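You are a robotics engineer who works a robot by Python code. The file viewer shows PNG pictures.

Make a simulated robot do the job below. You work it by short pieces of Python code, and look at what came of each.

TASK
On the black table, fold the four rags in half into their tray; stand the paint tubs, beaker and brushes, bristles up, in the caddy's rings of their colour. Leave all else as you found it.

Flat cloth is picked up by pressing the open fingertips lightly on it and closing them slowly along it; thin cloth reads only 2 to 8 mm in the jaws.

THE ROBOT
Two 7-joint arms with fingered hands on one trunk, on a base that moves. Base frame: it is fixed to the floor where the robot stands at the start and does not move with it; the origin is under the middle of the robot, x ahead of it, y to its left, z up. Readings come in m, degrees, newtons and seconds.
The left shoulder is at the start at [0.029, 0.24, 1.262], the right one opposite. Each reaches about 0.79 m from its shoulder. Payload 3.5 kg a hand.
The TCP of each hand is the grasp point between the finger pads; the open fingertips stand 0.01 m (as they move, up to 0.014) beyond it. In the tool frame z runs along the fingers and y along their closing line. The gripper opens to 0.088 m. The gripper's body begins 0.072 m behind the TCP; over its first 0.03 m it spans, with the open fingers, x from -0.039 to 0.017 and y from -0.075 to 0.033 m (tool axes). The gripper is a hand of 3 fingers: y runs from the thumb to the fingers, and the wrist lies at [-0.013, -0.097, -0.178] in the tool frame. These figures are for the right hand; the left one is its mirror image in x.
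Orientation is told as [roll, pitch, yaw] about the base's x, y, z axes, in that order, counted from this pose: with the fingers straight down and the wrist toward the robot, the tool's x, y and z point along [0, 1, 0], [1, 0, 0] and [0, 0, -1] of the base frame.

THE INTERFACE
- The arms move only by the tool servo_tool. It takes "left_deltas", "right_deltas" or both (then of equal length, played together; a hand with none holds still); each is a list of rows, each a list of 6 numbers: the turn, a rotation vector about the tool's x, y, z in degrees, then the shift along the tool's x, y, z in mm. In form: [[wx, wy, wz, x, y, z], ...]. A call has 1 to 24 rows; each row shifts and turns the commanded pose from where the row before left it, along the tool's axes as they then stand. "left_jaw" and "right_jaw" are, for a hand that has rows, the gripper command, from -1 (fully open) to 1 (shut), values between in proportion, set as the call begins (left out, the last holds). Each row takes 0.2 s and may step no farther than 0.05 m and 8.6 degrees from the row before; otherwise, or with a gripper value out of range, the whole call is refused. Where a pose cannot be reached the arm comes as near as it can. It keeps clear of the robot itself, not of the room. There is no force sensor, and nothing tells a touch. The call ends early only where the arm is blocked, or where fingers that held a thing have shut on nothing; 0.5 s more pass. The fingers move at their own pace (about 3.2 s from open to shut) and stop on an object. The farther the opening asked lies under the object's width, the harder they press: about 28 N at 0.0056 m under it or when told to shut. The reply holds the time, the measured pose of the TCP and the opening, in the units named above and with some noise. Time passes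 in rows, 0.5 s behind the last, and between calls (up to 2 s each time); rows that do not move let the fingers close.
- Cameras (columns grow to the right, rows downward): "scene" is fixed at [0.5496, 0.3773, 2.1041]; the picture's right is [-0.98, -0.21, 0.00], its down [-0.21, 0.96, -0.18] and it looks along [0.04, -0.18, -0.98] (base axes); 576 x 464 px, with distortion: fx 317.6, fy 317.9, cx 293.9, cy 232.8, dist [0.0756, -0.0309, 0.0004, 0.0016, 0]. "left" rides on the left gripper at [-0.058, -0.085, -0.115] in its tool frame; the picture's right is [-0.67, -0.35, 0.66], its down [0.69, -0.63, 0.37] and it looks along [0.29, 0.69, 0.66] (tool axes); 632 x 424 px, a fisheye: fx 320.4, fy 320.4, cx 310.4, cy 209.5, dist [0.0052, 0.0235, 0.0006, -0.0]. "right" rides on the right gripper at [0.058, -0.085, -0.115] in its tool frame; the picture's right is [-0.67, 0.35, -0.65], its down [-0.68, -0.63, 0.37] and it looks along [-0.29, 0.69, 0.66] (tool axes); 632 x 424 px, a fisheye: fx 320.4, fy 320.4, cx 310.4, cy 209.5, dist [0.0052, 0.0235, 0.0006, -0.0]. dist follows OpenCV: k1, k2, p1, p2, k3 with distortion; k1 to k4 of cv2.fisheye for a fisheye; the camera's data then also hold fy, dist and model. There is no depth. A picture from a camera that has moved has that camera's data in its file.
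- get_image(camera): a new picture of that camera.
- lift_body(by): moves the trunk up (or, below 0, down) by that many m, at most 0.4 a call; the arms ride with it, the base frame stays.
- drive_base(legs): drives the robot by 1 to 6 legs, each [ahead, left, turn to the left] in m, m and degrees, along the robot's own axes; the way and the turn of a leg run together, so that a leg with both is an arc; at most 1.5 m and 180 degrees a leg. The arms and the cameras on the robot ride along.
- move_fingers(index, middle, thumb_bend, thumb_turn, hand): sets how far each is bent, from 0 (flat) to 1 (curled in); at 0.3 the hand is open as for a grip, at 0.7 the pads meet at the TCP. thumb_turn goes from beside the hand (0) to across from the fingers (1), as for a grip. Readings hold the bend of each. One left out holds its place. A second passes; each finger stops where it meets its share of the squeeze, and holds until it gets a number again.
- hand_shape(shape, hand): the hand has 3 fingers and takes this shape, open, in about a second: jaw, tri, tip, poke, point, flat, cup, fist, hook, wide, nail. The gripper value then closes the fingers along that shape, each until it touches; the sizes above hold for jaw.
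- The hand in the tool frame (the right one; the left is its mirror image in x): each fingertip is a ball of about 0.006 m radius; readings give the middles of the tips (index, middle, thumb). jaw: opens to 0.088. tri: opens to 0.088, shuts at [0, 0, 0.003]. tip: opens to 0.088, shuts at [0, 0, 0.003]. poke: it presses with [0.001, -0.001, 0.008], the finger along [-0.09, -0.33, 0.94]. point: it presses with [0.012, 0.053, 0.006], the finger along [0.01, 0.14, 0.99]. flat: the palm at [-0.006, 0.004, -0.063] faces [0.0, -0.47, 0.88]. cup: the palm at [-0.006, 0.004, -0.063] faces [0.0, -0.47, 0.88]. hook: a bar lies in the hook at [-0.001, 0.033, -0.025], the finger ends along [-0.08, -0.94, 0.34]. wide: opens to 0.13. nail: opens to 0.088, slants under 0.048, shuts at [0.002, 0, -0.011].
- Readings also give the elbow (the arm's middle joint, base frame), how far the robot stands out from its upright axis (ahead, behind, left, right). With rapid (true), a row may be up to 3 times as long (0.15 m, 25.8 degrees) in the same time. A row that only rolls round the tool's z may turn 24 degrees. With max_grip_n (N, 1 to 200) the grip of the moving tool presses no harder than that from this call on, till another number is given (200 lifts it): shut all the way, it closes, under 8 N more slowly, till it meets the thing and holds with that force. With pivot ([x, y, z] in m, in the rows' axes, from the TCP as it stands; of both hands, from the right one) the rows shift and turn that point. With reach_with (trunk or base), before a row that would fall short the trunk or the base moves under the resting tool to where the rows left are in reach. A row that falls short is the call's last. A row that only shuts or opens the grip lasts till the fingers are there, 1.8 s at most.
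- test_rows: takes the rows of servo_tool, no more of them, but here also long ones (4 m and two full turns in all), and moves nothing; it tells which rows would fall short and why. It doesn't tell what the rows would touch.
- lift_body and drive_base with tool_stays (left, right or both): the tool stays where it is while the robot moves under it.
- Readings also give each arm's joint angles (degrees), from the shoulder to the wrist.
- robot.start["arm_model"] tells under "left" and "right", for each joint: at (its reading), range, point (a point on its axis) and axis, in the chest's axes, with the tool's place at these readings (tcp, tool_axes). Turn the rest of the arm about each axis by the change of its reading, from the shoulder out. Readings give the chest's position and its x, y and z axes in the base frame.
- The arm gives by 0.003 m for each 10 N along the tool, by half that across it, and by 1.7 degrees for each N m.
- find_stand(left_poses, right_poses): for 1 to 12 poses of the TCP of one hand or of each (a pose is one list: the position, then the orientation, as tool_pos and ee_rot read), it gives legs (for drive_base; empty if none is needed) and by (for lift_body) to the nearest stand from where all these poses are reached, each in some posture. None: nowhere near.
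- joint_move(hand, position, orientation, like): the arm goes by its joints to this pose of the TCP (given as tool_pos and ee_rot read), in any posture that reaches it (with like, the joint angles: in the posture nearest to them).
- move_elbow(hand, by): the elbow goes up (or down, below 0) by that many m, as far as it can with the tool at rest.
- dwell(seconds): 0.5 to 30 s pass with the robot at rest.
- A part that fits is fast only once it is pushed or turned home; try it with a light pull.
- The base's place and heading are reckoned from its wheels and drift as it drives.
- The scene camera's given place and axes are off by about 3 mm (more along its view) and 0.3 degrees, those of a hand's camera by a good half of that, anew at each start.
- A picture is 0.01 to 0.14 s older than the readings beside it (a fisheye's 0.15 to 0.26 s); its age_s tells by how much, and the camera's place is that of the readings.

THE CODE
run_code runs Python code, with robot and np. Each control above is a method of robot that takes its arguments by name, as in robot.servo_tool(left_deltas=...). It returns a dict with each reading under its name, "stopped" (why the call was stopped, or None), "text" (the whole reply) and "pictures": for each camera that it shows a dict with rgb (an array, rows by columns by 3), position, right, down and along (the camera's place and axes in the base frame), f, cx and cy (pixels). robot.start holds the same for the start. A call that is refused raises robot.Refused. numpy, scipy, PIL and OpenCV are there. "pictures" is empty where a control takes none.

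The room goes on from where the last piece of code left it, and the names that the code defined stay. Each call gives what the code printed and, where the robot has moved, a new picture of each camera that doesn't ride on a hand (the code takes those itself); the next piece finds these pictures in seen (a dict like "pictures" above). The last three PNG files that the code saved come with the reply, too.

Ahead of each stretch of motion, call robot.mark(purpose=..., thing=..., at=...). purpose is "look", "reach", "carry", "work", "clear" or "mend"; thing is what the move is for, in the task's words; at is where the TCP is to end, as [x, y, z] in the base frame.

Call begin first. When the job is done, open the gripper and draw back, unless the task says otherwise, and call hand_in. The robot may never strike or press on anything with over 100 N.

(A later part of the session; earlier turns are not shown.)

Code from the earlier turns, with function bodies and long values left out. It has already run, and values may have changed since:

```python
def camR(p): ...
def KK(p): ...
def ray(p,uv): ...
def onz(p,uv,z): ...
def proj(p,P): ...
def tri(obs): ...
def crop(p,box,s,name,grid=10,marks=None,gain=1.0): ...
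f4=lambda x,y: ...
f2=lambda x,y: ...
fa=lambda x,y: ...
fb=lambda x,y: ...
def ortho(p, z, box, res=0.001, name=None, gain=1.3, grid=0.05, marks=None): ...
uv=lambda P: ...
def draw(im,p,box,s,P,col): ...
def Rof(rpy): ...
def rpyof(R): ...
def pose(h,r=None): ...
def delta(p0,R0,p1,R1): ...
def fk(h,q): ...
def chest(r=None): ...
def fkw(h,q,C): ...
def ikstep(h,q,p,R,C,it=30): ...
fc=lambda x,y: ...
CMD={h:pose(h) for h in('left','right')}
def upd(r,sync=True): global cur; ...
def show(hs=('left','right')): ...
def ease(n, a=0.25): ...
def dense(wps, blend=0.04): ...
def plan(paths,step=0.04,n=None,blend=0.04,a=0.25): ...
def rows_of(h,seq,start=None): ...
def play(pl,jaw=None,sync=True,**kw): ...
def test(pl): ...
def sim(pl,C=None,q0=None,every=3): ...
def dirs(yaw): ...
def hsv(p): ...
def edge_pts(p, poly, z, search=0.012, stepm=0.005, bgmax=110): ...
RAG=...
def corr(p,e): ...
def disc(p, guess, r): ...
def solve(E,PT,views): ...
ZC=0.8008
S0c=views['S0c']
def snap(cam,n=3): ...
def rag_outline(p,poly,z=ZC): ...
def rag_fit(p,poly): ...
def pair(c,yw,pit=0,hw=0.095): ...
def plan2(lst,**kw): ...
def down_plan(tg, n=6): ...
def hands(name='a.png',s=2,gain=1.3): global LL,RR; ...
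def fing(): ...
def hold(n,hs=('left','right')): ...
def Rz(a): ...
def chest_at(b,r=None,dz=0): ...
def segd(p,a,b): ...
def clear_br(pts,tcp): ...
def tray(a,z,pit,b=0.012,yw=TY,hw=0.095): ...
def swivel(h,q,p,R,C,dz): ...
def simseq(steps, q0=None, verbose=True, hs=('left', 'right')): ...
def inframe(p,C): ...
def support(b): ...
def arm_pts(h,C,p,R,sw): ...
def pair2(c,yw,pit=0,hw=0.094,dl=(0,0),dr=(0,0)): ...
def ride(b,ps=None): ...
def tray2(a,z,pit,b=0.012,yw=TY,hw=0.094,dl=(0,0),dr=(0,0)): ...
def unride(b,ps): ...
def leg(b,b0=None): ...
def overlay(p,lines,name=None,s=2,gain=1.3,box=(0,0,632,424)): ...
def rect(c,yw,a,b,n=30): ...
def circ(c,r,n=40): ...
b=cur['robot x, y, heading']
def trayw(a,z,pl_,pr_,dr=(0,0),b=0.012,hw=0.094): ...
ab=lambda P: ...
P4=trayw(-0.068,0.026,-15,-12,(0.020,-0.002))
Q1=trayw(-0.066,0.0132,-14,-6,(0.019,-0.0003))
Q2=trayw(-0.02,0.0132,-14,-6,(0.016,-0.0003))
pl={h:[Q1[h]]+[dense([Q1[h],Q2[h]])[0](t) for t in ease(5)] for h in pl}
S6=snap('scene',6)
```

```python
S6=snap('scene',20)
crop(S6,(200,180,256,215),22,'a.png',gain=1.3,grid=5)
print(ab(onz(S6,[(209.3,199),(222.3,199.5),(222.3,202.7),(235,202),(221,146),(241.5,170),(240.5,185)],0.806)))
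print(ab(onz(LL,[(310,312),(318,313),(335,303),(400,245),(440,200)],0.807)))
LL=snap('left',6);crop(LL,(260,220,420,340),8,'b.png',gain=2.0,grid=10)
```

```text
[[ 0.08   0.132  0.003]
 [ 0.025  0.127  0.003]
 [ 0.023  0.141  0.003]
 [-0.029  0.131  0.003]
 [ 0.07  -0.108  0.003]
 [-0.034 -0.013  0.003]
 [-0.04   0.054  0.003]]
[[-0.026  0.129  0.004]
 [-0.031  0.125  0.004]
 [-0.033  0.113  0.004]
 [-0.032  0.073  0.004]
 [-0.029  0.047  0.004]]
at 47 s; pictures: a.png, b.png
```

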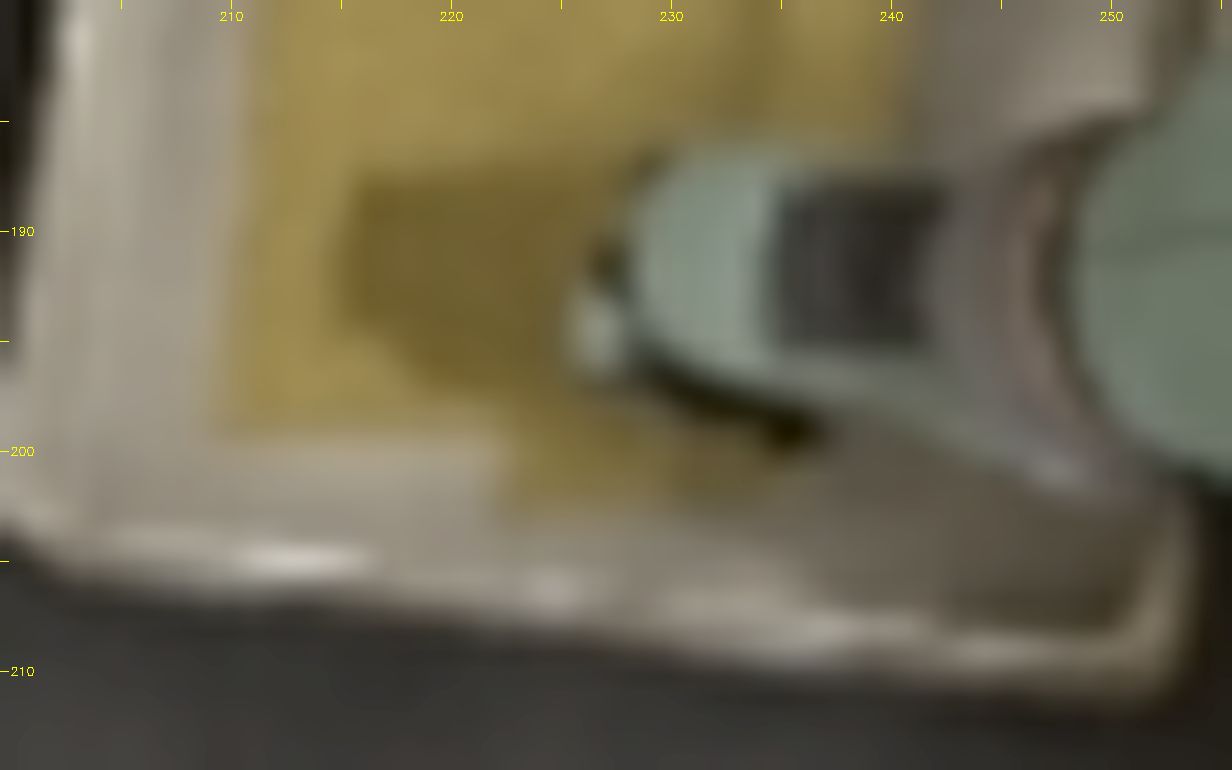

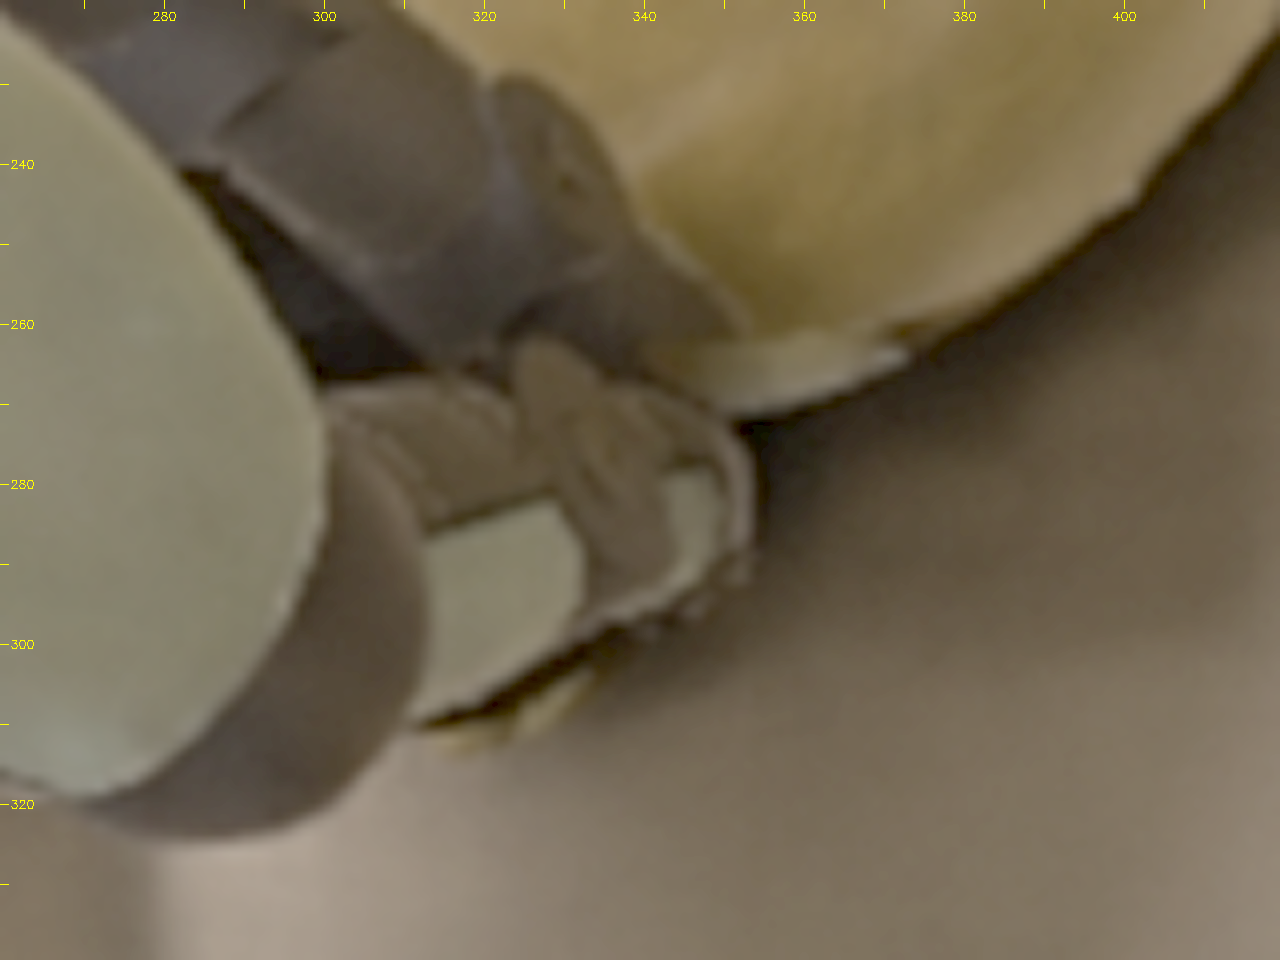

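```python
Q3=trayw(-0.026,0.022,-20,-12,(0.016,0.0));Q4=trayw(-0.06,0.026,-22,-14,(0.016,-0.002))
simseq([('Q3',b,Q3),('Q4',b,Q4)],hs=('right',))
r=play(plan2([Q3,Q4],step=0.012,blend=0.005));hands()
S6=snap('scene',10);crop(S6,(185,115,285,225),9,'b.png',gain=1.4,grid=10)
```

```text
Q3 r elb [ 0.555 -0.322  1.088] wr [ 0.77  -0.166  0.979] q [ 104.   32. -109.   53.   73.  -40.   84.] brush 0.033 err 0.000 minz 1.069 minv -0.469
Q4 r elb [ 0.553 -0.351  1.109] wr [ 0.731 -0.169  0.976] q [ 106.   39. -110.   70.   60.  -46.  103.] brush 0.032 err 0.000 minz 1.092 minv -0.497
left meas-cmd mm [ 0.4078 -0.1466 -0.4   ] deg [ 0.2 -0.1 -0.1]
right meas-cmd mm [-1.818  -0.4354  0.2   ] deg [-0.1 -0.  -0. ]
at 49 s; pictures: scene, a.png, b.png
```

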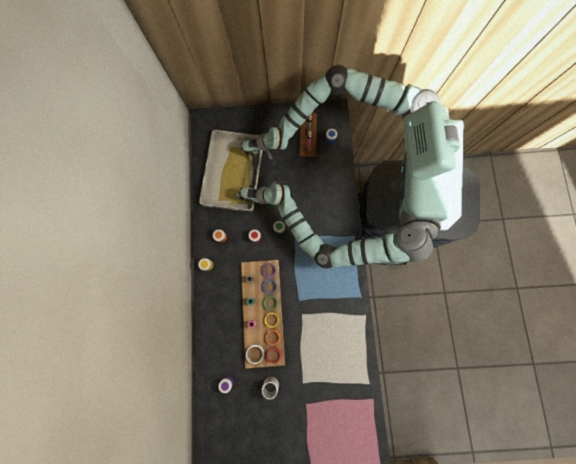

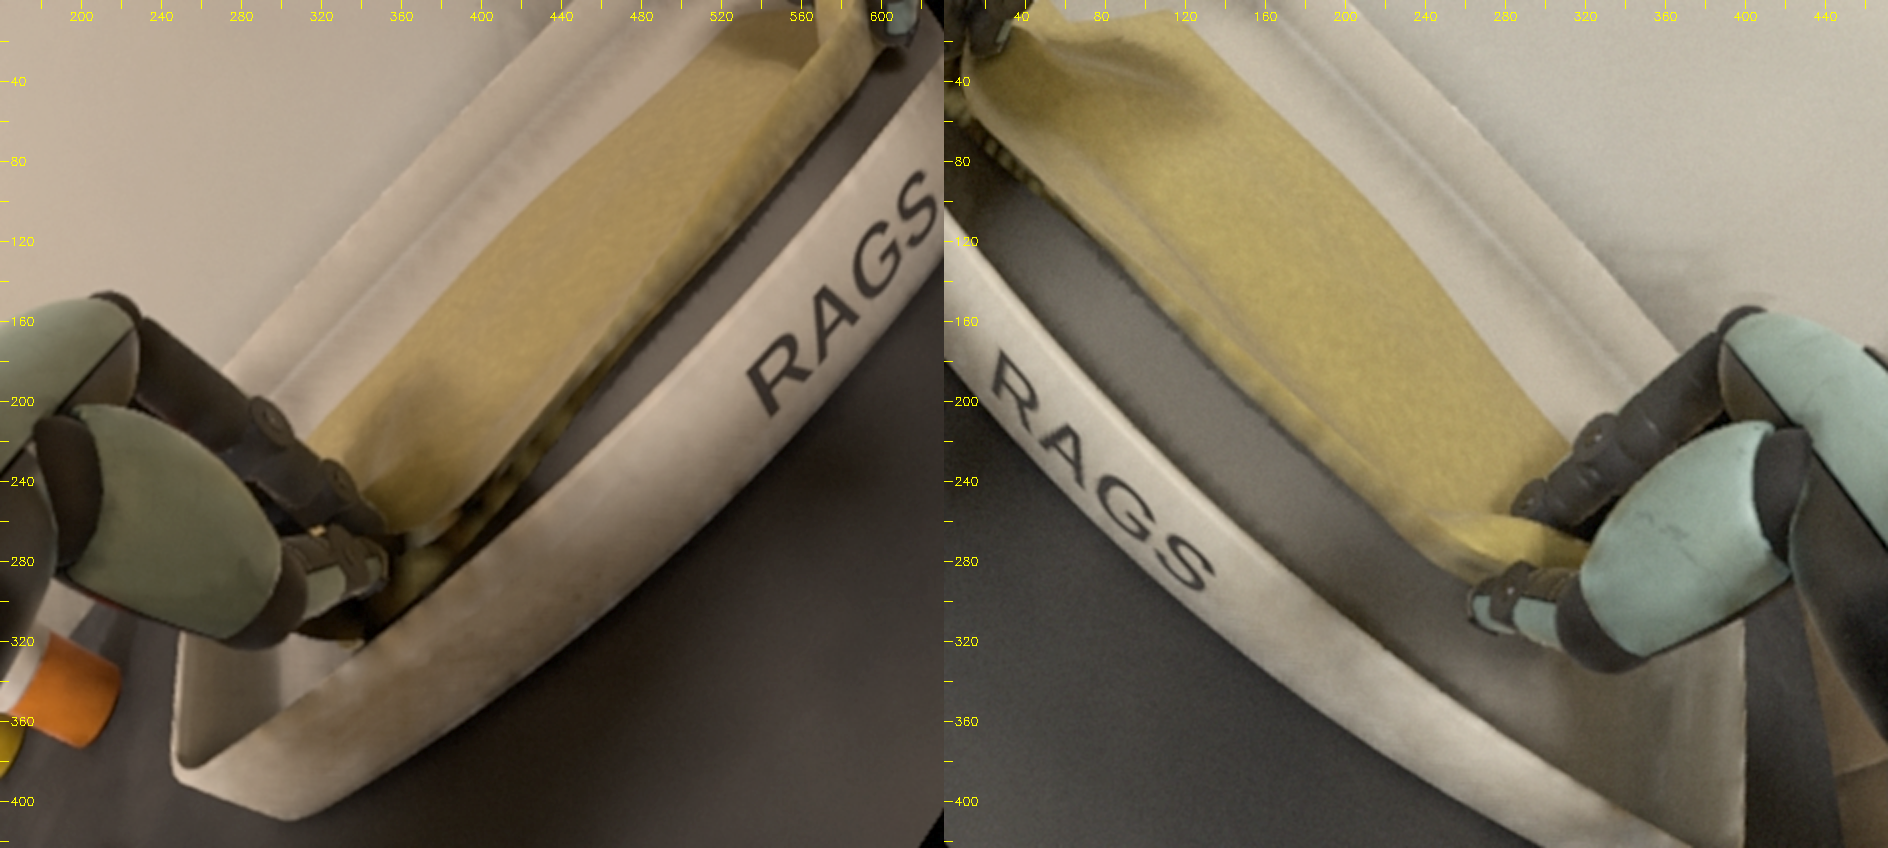

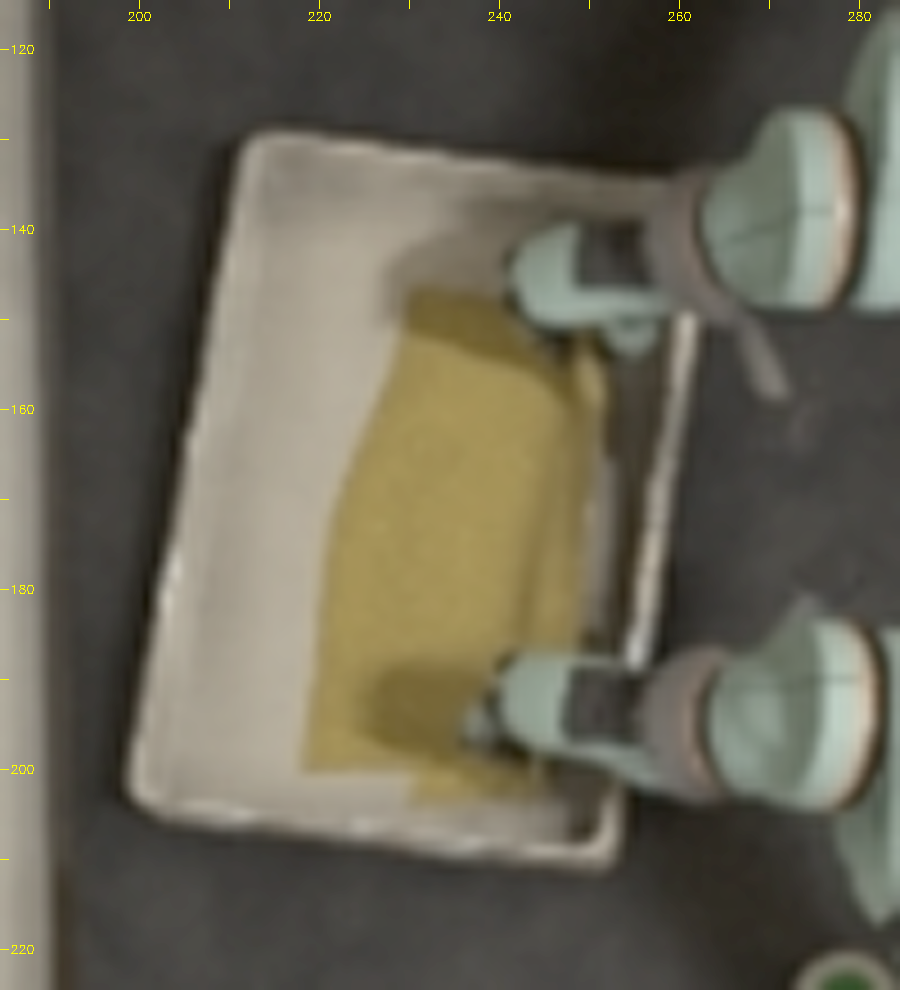

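```python
robot.mark(purpose='mend',thing='yellow rag',at=[0.905,-0.05,0.825])
A0=trayw(-0.08,0.075,-10,-4,(0.012,-0.008))
A1=trayw(-0.108,0.122,10,12,(0.010,-0.012))
A2=trayw(-0.085,0.096,8,8,(0.010,-0.012))
A3=trayw(-0.04,0.076,-3,0,(0.008,-0.010))
A4=trayw(-0.002,0.024,-16,-8,(0.003,-0.002))
simseq([('A0',b,A0),('A1',b,A1),('A2',b,A2),('A3',b,A3),('A4',b,A4)])
pl=plan2([A0,A1],step=0.022,blend=0.02);test(plan2([A0,A1,A2,A3,A4],step=0.02))
```

```text
A0 l elb [0.477 0.224 0.972] wr [0.689 0.042 1.036] q [ 77.  28. -43.  76.  52. -89.  77.] brush 0.197 err 0.000 minz 0.944 minv 0.076
A0 r elb [ 0.547 -0.354  1.153] wr [ 0.735 -0.169  1.041] q [ 114.   41. -112.   73.   86.  -49.   86.] brush 0.038 err 0.000 minz 1.120 minv -0.498
A1 l elb [0.498 0.196 1.021] wr [0.723 0.044 1.117] q [  87.   25.  -37.   64.   79. -112.   77.] brush 0.213 err 0.000 minz 0.977 minv 0.042
A1 r elb [ 0.544 -0.35   1.168] wr [ 0.756 -0.167  1.107] q [ 117.   42. -106.   65.  117.  -67.   68.] brush 0.085 err 0.000 minz 1.156 minv -0.498
A2 l elb [0.498 0.185 1.016] wr [0.739 0.046 1.089] q [  87.   23.  -38.   57.   72. -102.   70.] brush 0.246 err 0.000 minz 1.016 minv 0.033
A2 r elb [ 0.549 -0.341  1.148] wr [ 0.766 -0.166  1.077] q [ 113.   39. -107.   61.  111.  -61.   67.] brush 0.106 err 0.000 minz 1.148 minv -0.492
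A3 l elb [0.497 0.179 1.009] wr [0.749 0.047 1.052] q [ 86.  22. -42.  52.  58. -83.  63.] brush 0.239 err 0.000 minz 1.009 minv 0.027
A3 r elb [ 0.554 -0.321  1.122] wr [ 0.783 -0.165  1.047] q [ 110.   34. -108.   52.  103.  -52.   65.] brush 0.083 err 0.000 minz 1.122 minv -0.484
A4 l elb [0.491 0.169 0.983] wr [0.751 0.047 0.971] q [ 83.  19. -49.  45.  39. -58.  64.] brush 0.228 err 0.000 minz 0.983 minv 0.019
A4 r elb [ 0.555 -0.298  1.079] wr [ 0.792 -0.164  0.988] q [ 104.   27. -111.   42.   92.  -39.   67.] brush 0.040 err 0.000 minz 1.079 minv -0.466
every row is in reach
left fingertips at the last pose, as now bent (base frame): [[0.895, 0.041, 0.824], [0.894, 0.056, 0.827], [0.888, 0.045, 0.823]]
right fingertips at the last pose, as now bent (base frame): [[0.903, -0.139, 0.825], [0.904, -0.152, 0.824], [0.893, -0.144, 0.821]]
at 49 s; pictures: scene
```

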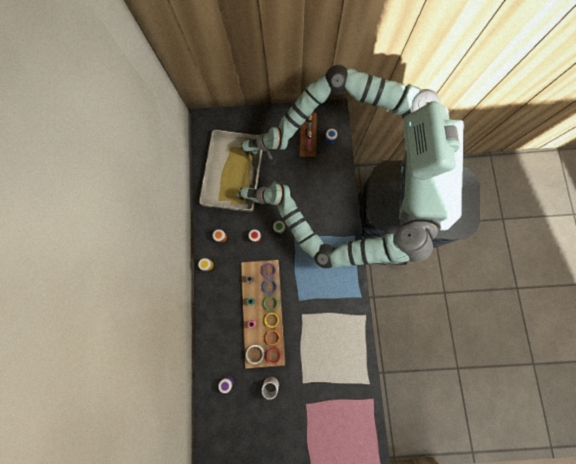

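```python
r=play(pl);hands()
S6=snap('scene',10);crop(S6,(185,115,285,225),9,'b.png',gain=1.4,grid=10)
```

```text
left meas-cmd mm [ 0.2532 -0.1971 -0.2   ] deg [ 0.2 -0.2  0.1]
right meas-cmd mm [-0.992  -0.5046 -0.2   ] deg [ 0.  -0.1 -0.1]
at 53 s; pictures: scene, a.png, b.png
```

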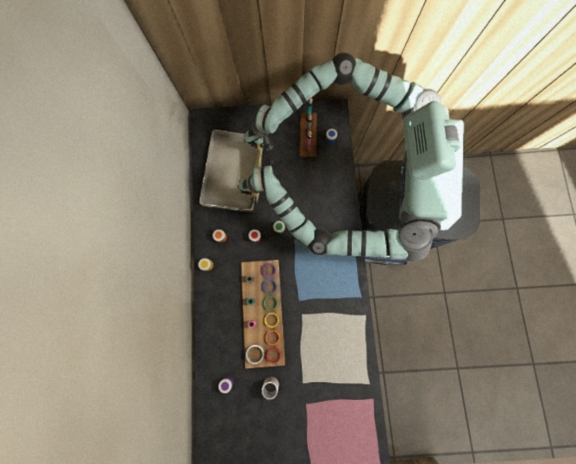

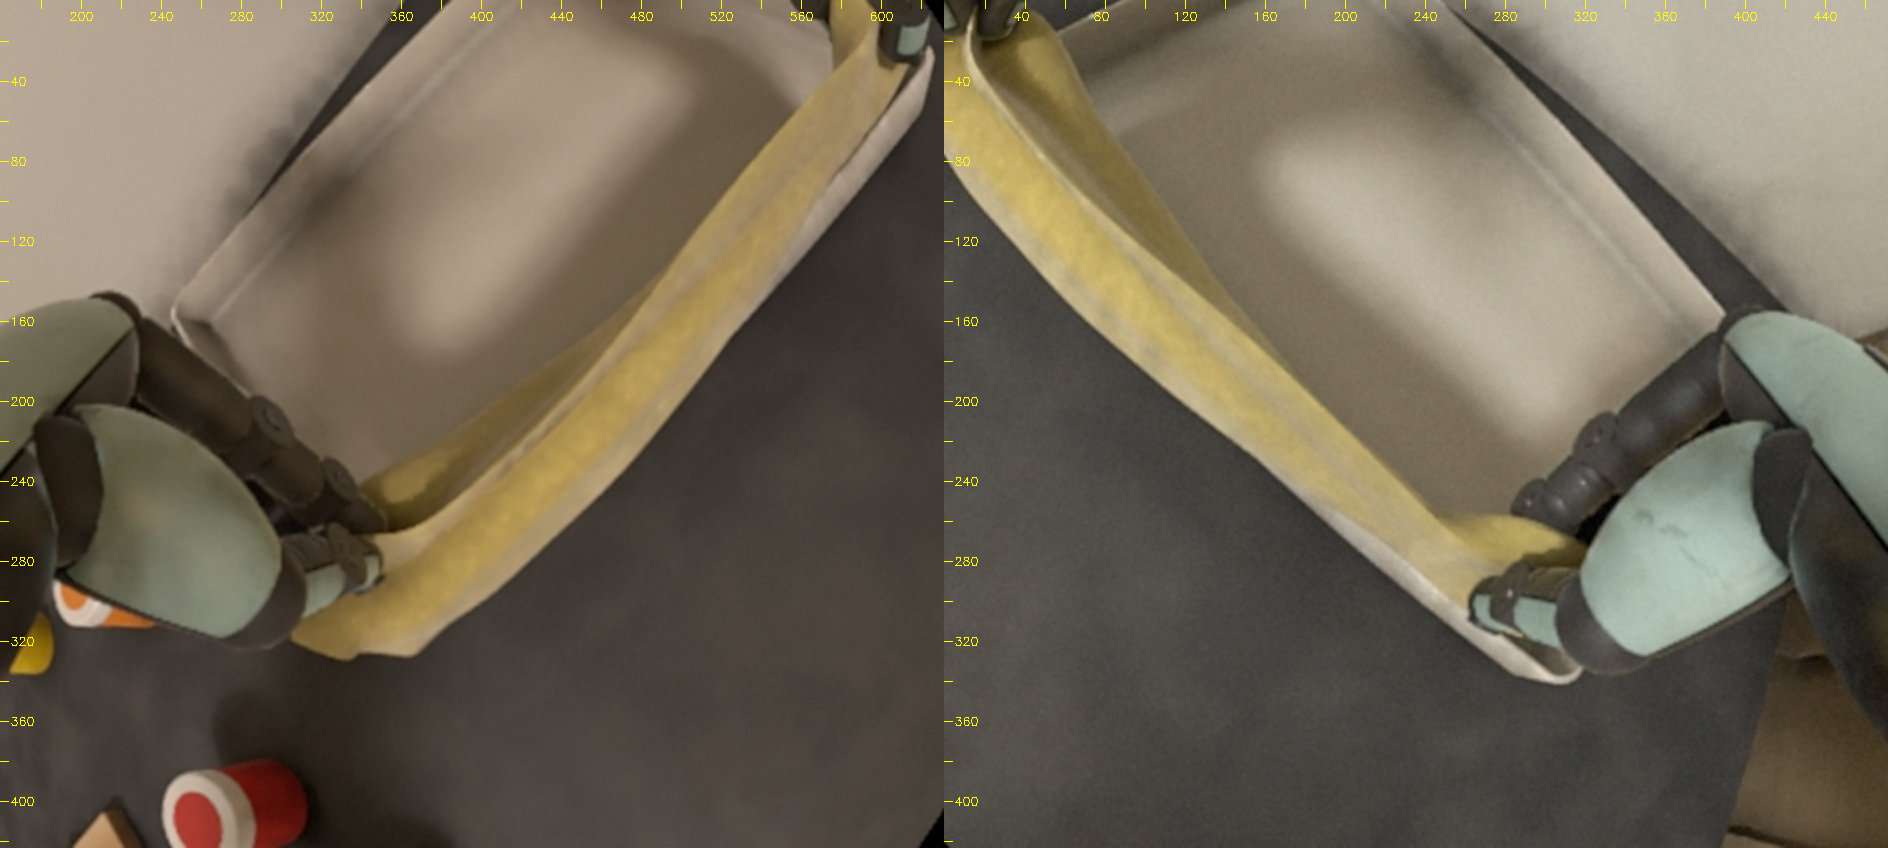

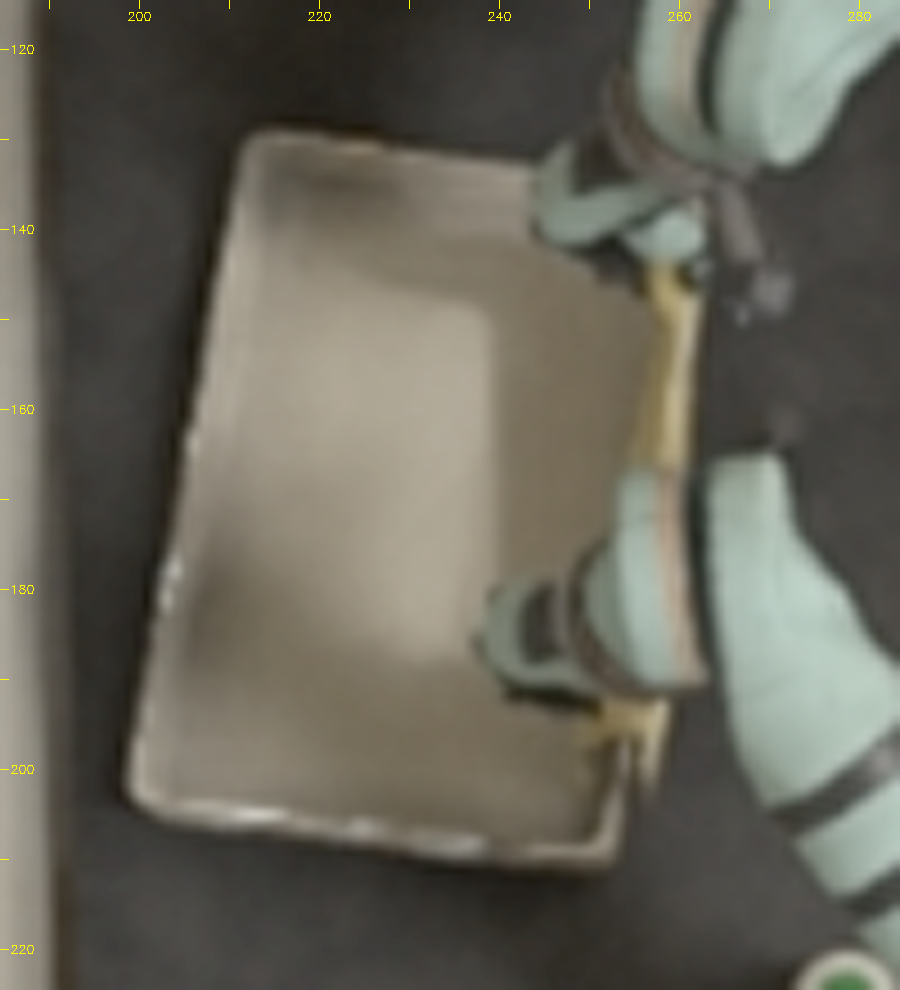

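```python
A2=trayw(-0.09,0.097,8,8,(0.010,-0.012))
A3=trayw(-0.035,0.076,-4,0,(0.008,-0.010))
r=play(plan2([A2,A3],step=0.016,blend=0.008));hands()
S6=snap('scene',10);crop(S6,(185,115,285,225),9,'b.png',gain=1.4,grid=10)
```

```text
left meas-cmd mm [ 0.4883 -0.0516 -0.3   ] deg [0.1 0.1 0.1]
right meas-cmd mm [-0.6633 -0.1988  0.    ] deg [-0.1  0.1 -0.1]
at 55 s; pictures: scene, a.png, b.png
```

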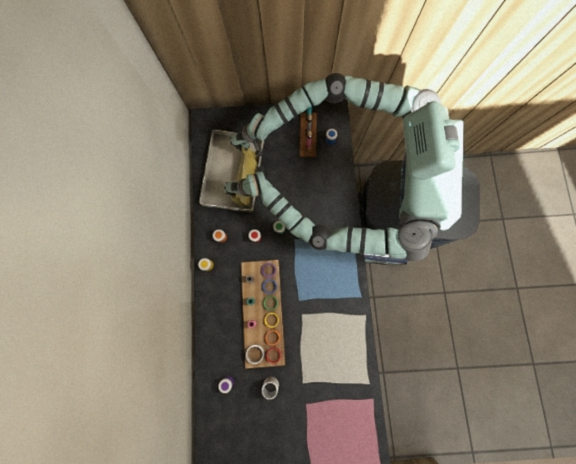

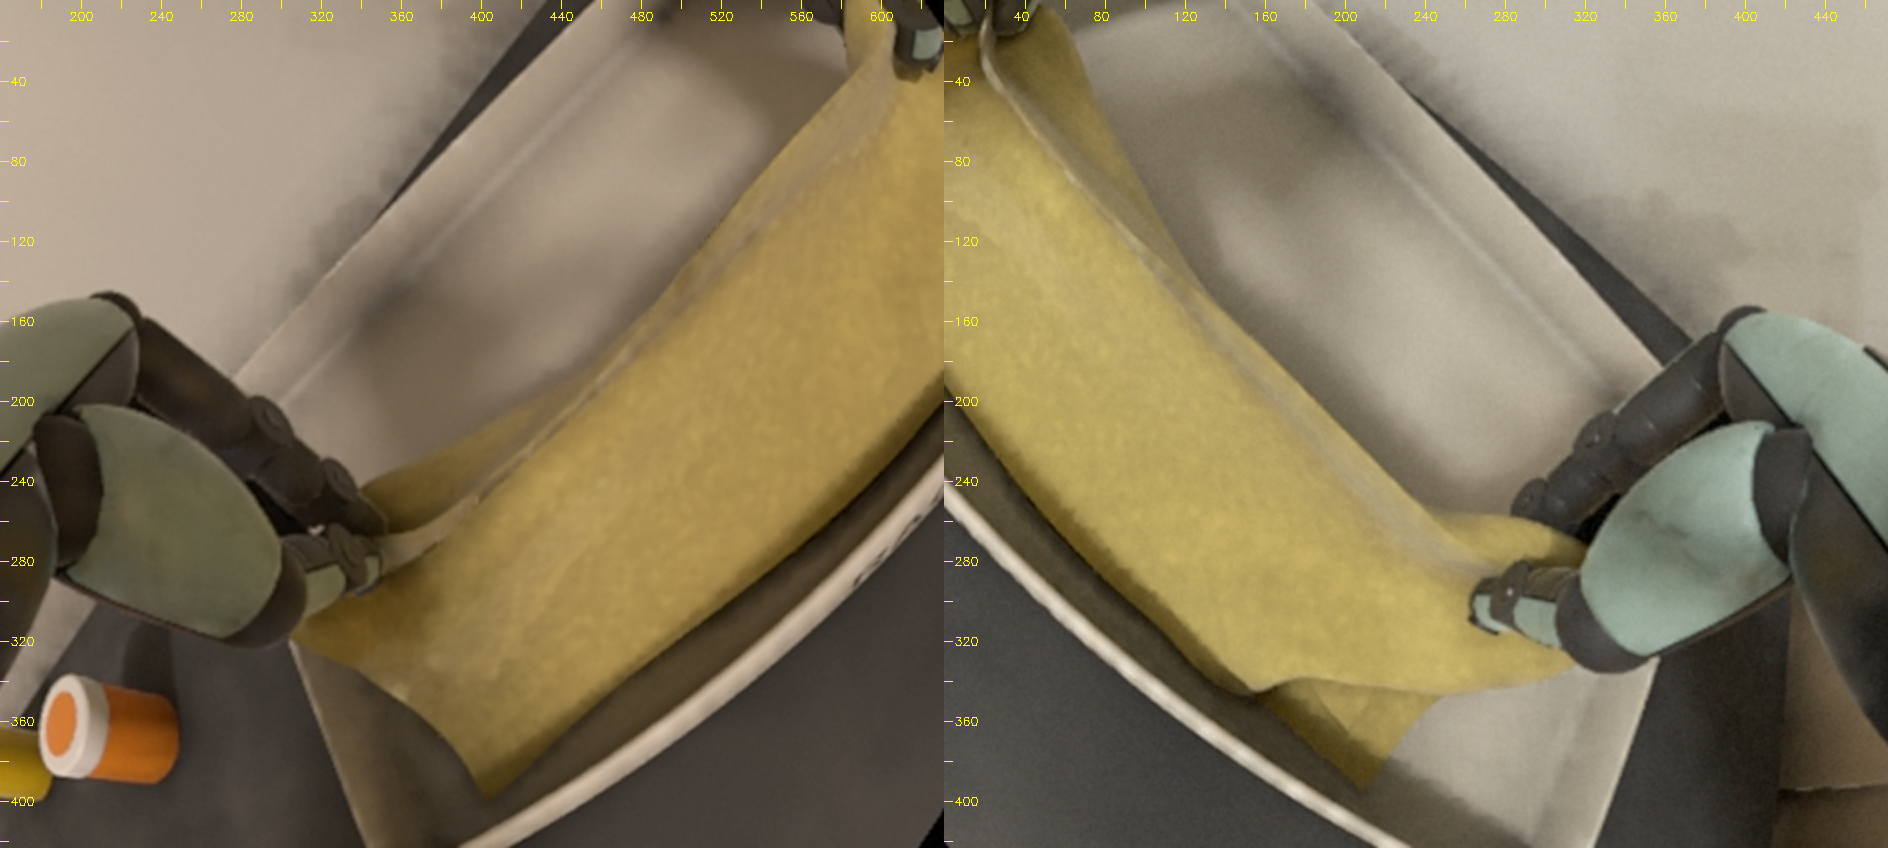

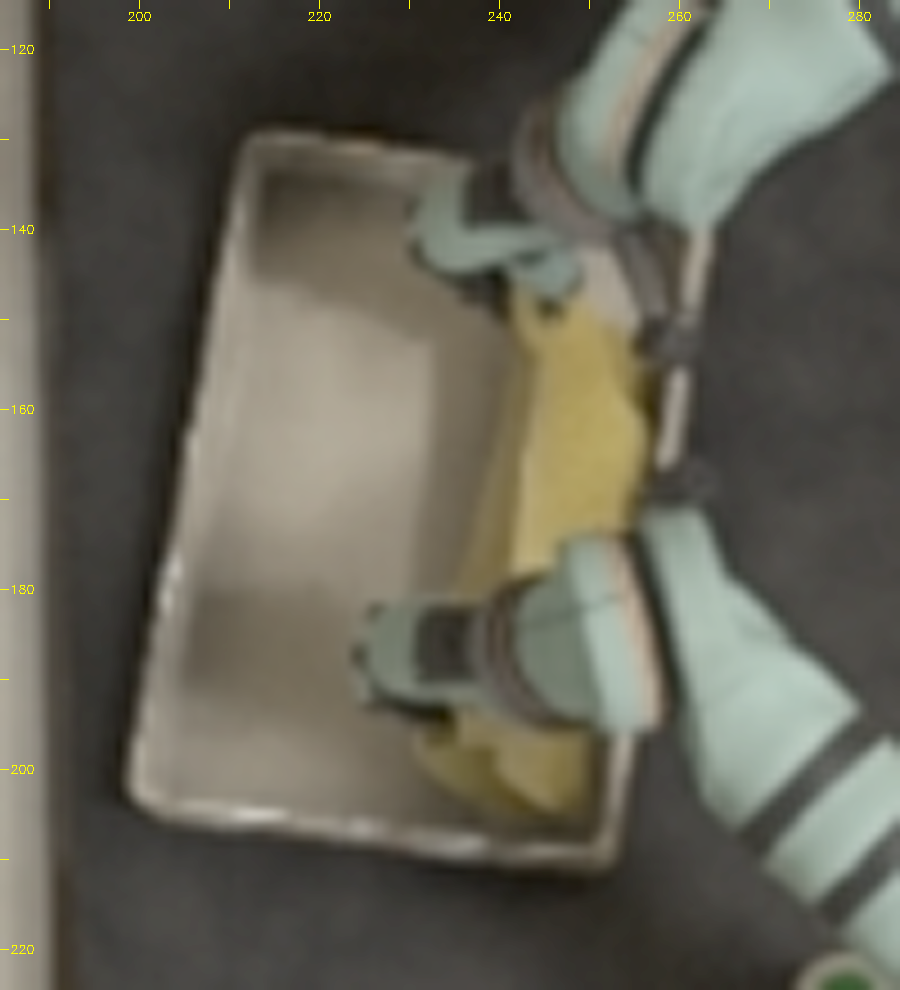

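```python
A4=trayw(0.002,0.022,-17,-9,(0.003,-0.001))
pl=plan2([A4],step=0.014);test(pl)
r=play(pl);hands()
S6=snap('scene',10);crop(S6,(185,115,285,225),9,'b.png',gain=1.4,grid=10)
```

```text
every row is in reach
left fingertips at the last pose, as now bent (base frame): [[0.899, 0.041, 0.823], [0.898, 0.056, 0.826], [0.891, 0.046, 0.822]]
right fingertips at the last pose, as now bent (base frame): [[0.908, -0.138, 0.824], [0.908, -0.151, 0.823], [0.898, -0.144, 0.819]]
left meas-cmd mm [ 0.9075 -0.119   0.4   ] deg [-0.2 -0.   0. ]
right meas-cmd mm [ 0.5398 -0.1651 -0.    ] deg [ 0.  -0.1 -0. ]
at 57 s; pictures: scene, a.png, b.png
```

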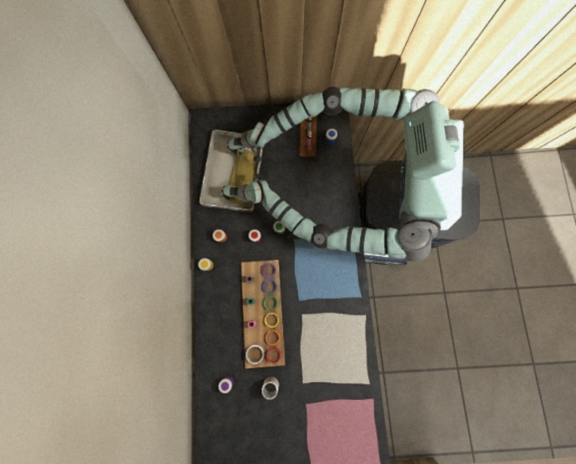

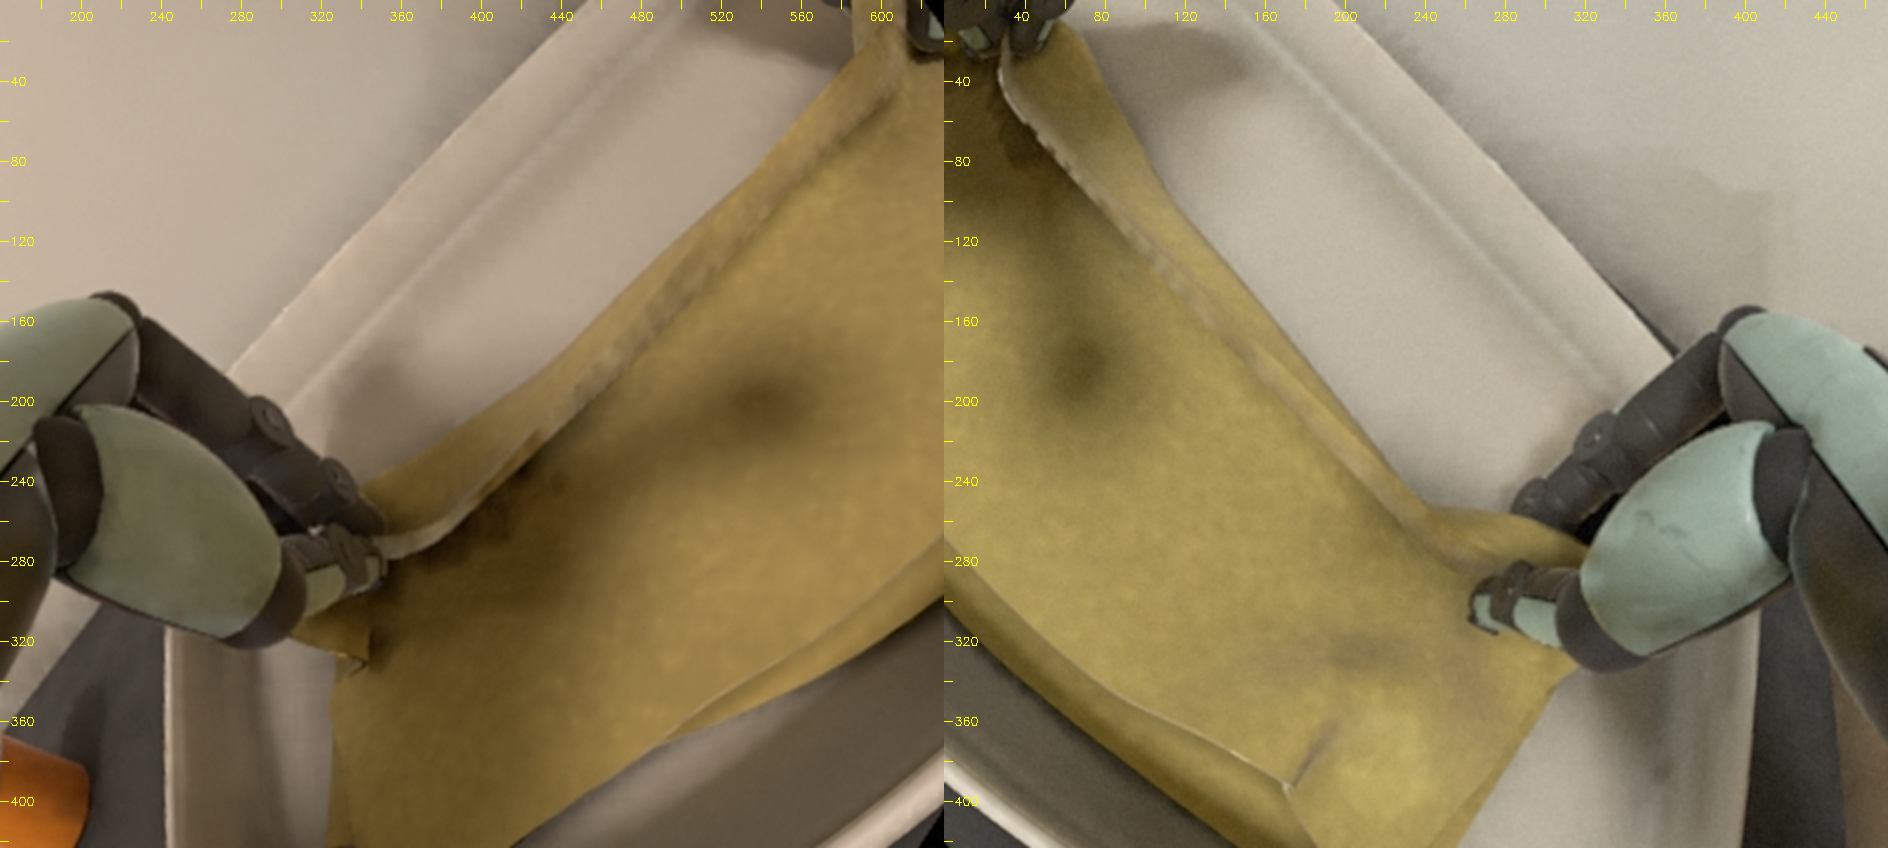

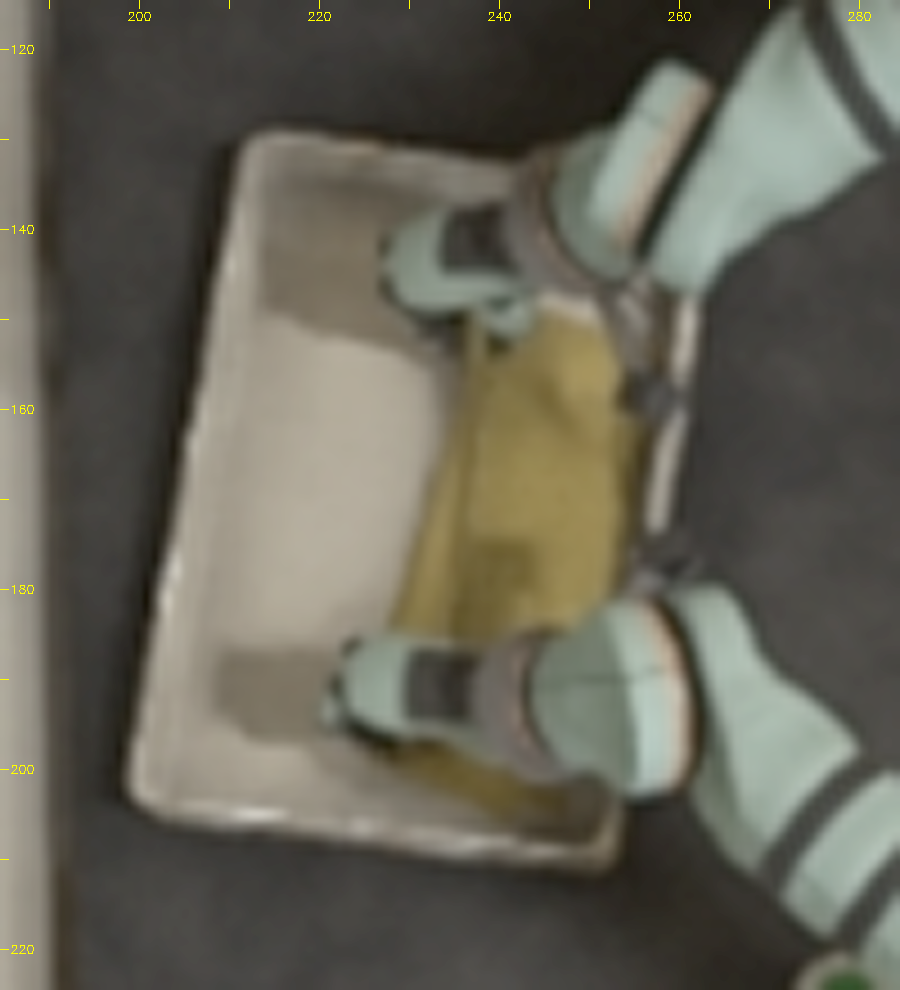

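```python
robot.mark(purpose='clear',thing='yellow rag',at=[0.87,-0.05,0.98])
B1=trayw(0.006,0.028,-20,-12,(0.006,0.0));B2=trayw(0.012,0.065,-26,-16,(0.006,0.0));B3=tray2(-0.04,0.175,-20,hw=0.095)
pl=plan2([B1,B2,B3],step=0.03,blend=0.01)
pre=[{h:dense([CMD[h],B1[h]])[0](t) for h in B1} for t in (0.05,0.2,0.4,0.7,1.0)]
sv=dict(CMD);CMD.update(B1);pl=plan2([B2,B3],step=0.03,blend=0.02);CMD.update(sv)
pl={h:[p[h] for p in pre]+pl[h] for h in pl};test(pl)
r=play(pl,jaw=-1.0);show();hands()
S6=snap('scene',10);crop(S6,(185,115,285,225),9,'b.png',gain=1.4,grid=10)
```

```text
every row is in reach
left fingertips at the last pose, as now bent (base frame): [[0.857, 0.039, 0.976], [0.856, 0.054, 0.979], [0.85, 0.043, 0.974]]
right fingertips at the last pose, as now bent (base frame): [[0.863, -0.143, 0.977], [0.863, -0.156, 0.975], [0.854, -0.148, 0.97]]
left meas-cmd mm [ 0.1524  0.1526 -0.4   ] deg [-0.1 -0.  -0. ]
right meas-cmd mm [-1.3854  0.0406 -0.2   ] deg [ 0.2 -0.2  0.1]
left [0.8557, 0.0436, 0.9776] [-0.1, -20.0, 4.6] gap 0.087 elb [0.488, 0.217, 1.022] q [85.9, 29.9, -41.3, 72.5, 49.8, -85.5, 73.3]
right [0.8694, -0.1459, 0.9778] [0.2, -20.2, 4.6] gap 0.0858 elb [0.521, -0.361, 1.215] q [126.7, 45.0, -118.7, 79.1, 71.6, -46.7, 101.5]
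t 59.5 base [0.1241, -0.1036, 5.8] chest [0.1683, -0.098, 1.073] pitch 13.8 [-0.156, 0.299] [0.8, 0.25, 0.36, 0.38]
at 60 s; pictures: scene, a.png, b.png
```

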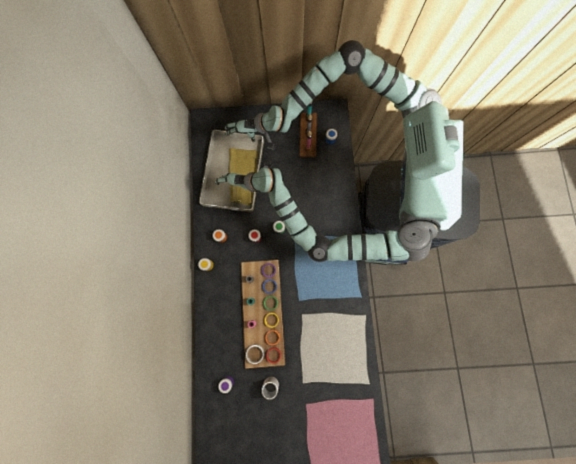

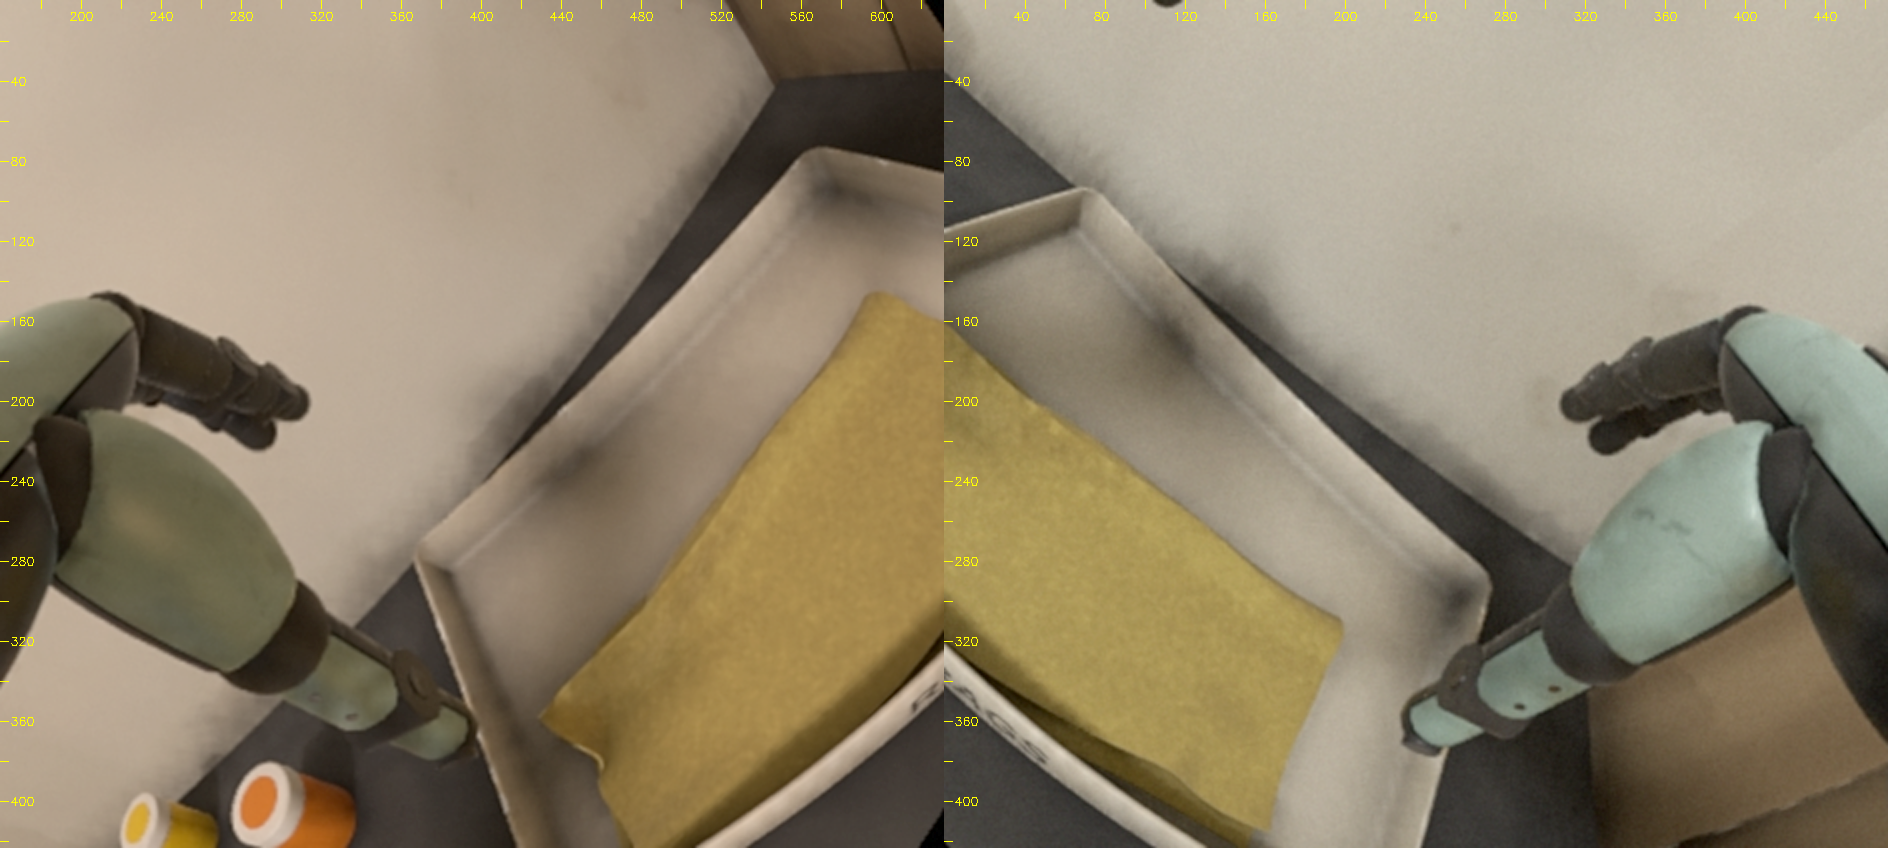

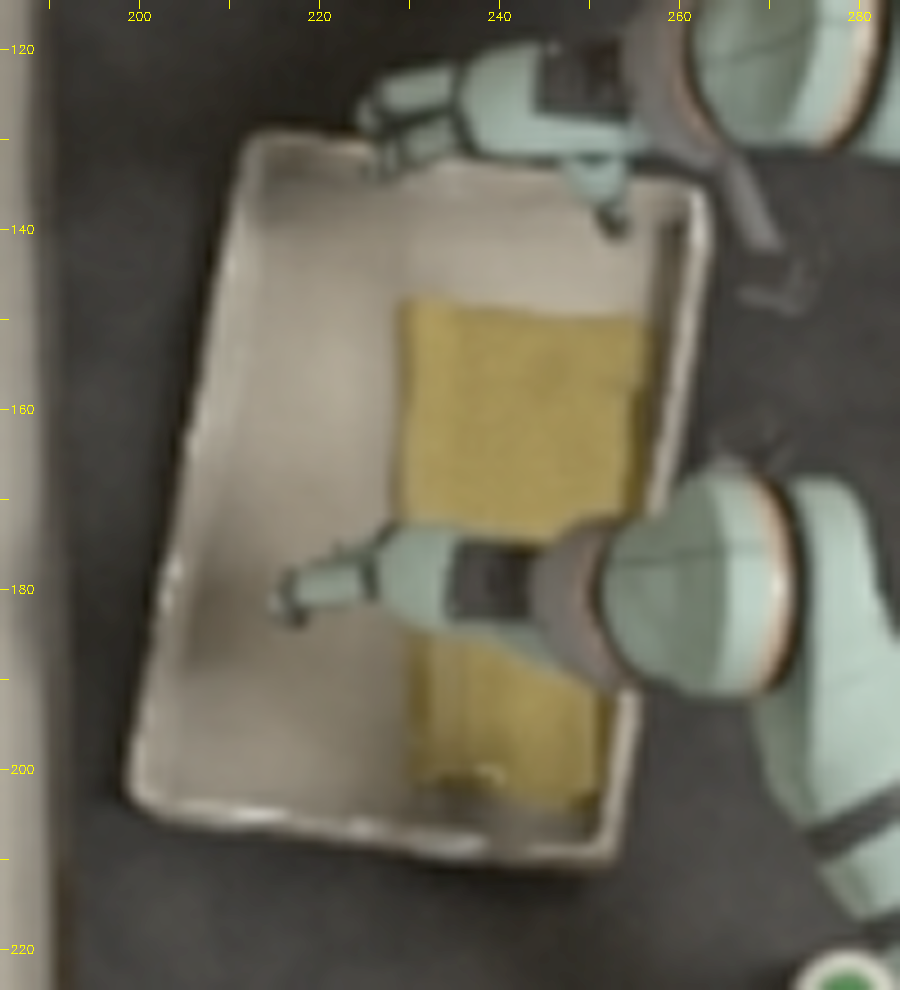

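```python
LL=snap('left',6);crop(LL,(400,270,600,424),6,'a.png',gain=1.3,grid=10)
print(ab(onz(S6,[(229,147.5),(256,150.5),(230.5,202),(250,204.5),(229,170)],0.808)))
print(ab(tri([(S6,(230.7,201.5)),(LL,(429,358))])[0]),ab(tri([(S6,(240,201)),(LL,(458,381))])[0]),ab(tri([(S6,(229.3,148)),(LL,(596,146)),(RR,(198,311))])[0]))
print(ab(onz(RR,[(163,414),(150,420),(100,380),(60,360)],0.807)))
for rg in ('blue','white'):
    i,t,W=rag_outline(S0c,RAG[rg]);print(rg,rag_fit(S0c,RAG[rg]))
ortho(S0c,ZC,(0.08,0.64,0.06,0.98),0.0007,'b.png',grid=0.05)
```

```text
[[ 0.034 -0.105  0.005]
 [-0.083 -0.108  0.005]
 [-0.011  0.134  0.005]
 [-0.094  0.134  0.005]
 [ 0.018 -0.005  0.005]]
[[-0.016  0.136  0.02 ]] [[-0.05   0.126  0.013]] [[ 0.031 -0.102  0.01 ]]
[[-0.075 -0.114  0.004]
 [-0.085 -0.107  0.004]
 [-0.08  -0.058  0.004]
 [-0.087 -0.026  0.004]]
blue {0: (array([0.4941, 0.1397]), np.float64(15.923463052920962), 37), 1: (array([0.3068, 0.2555]), np.float64(15.570869853223423), 34), 2: (array([0.4012, 0.3741]), np.float64(14.88418600505266), 50), 3: (array([0.5579, 0.2883]), np.float64(15.689756577094837), 50)}
white {0: (array([0.3768, 0.4299]), np.float64(10.921997920702983), 51), 1: (array([0.2279, 0.528 ]), np.float64(11.882987816264068), 50), 2: (array([0.3226, 0.6744]), np.float64(10.986403494068417), 50), 3: (array([0.4735, 0.5795]), np.float64(11.908913098924597), 50)}
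at 60 s; pictures: a.png, b.png
```

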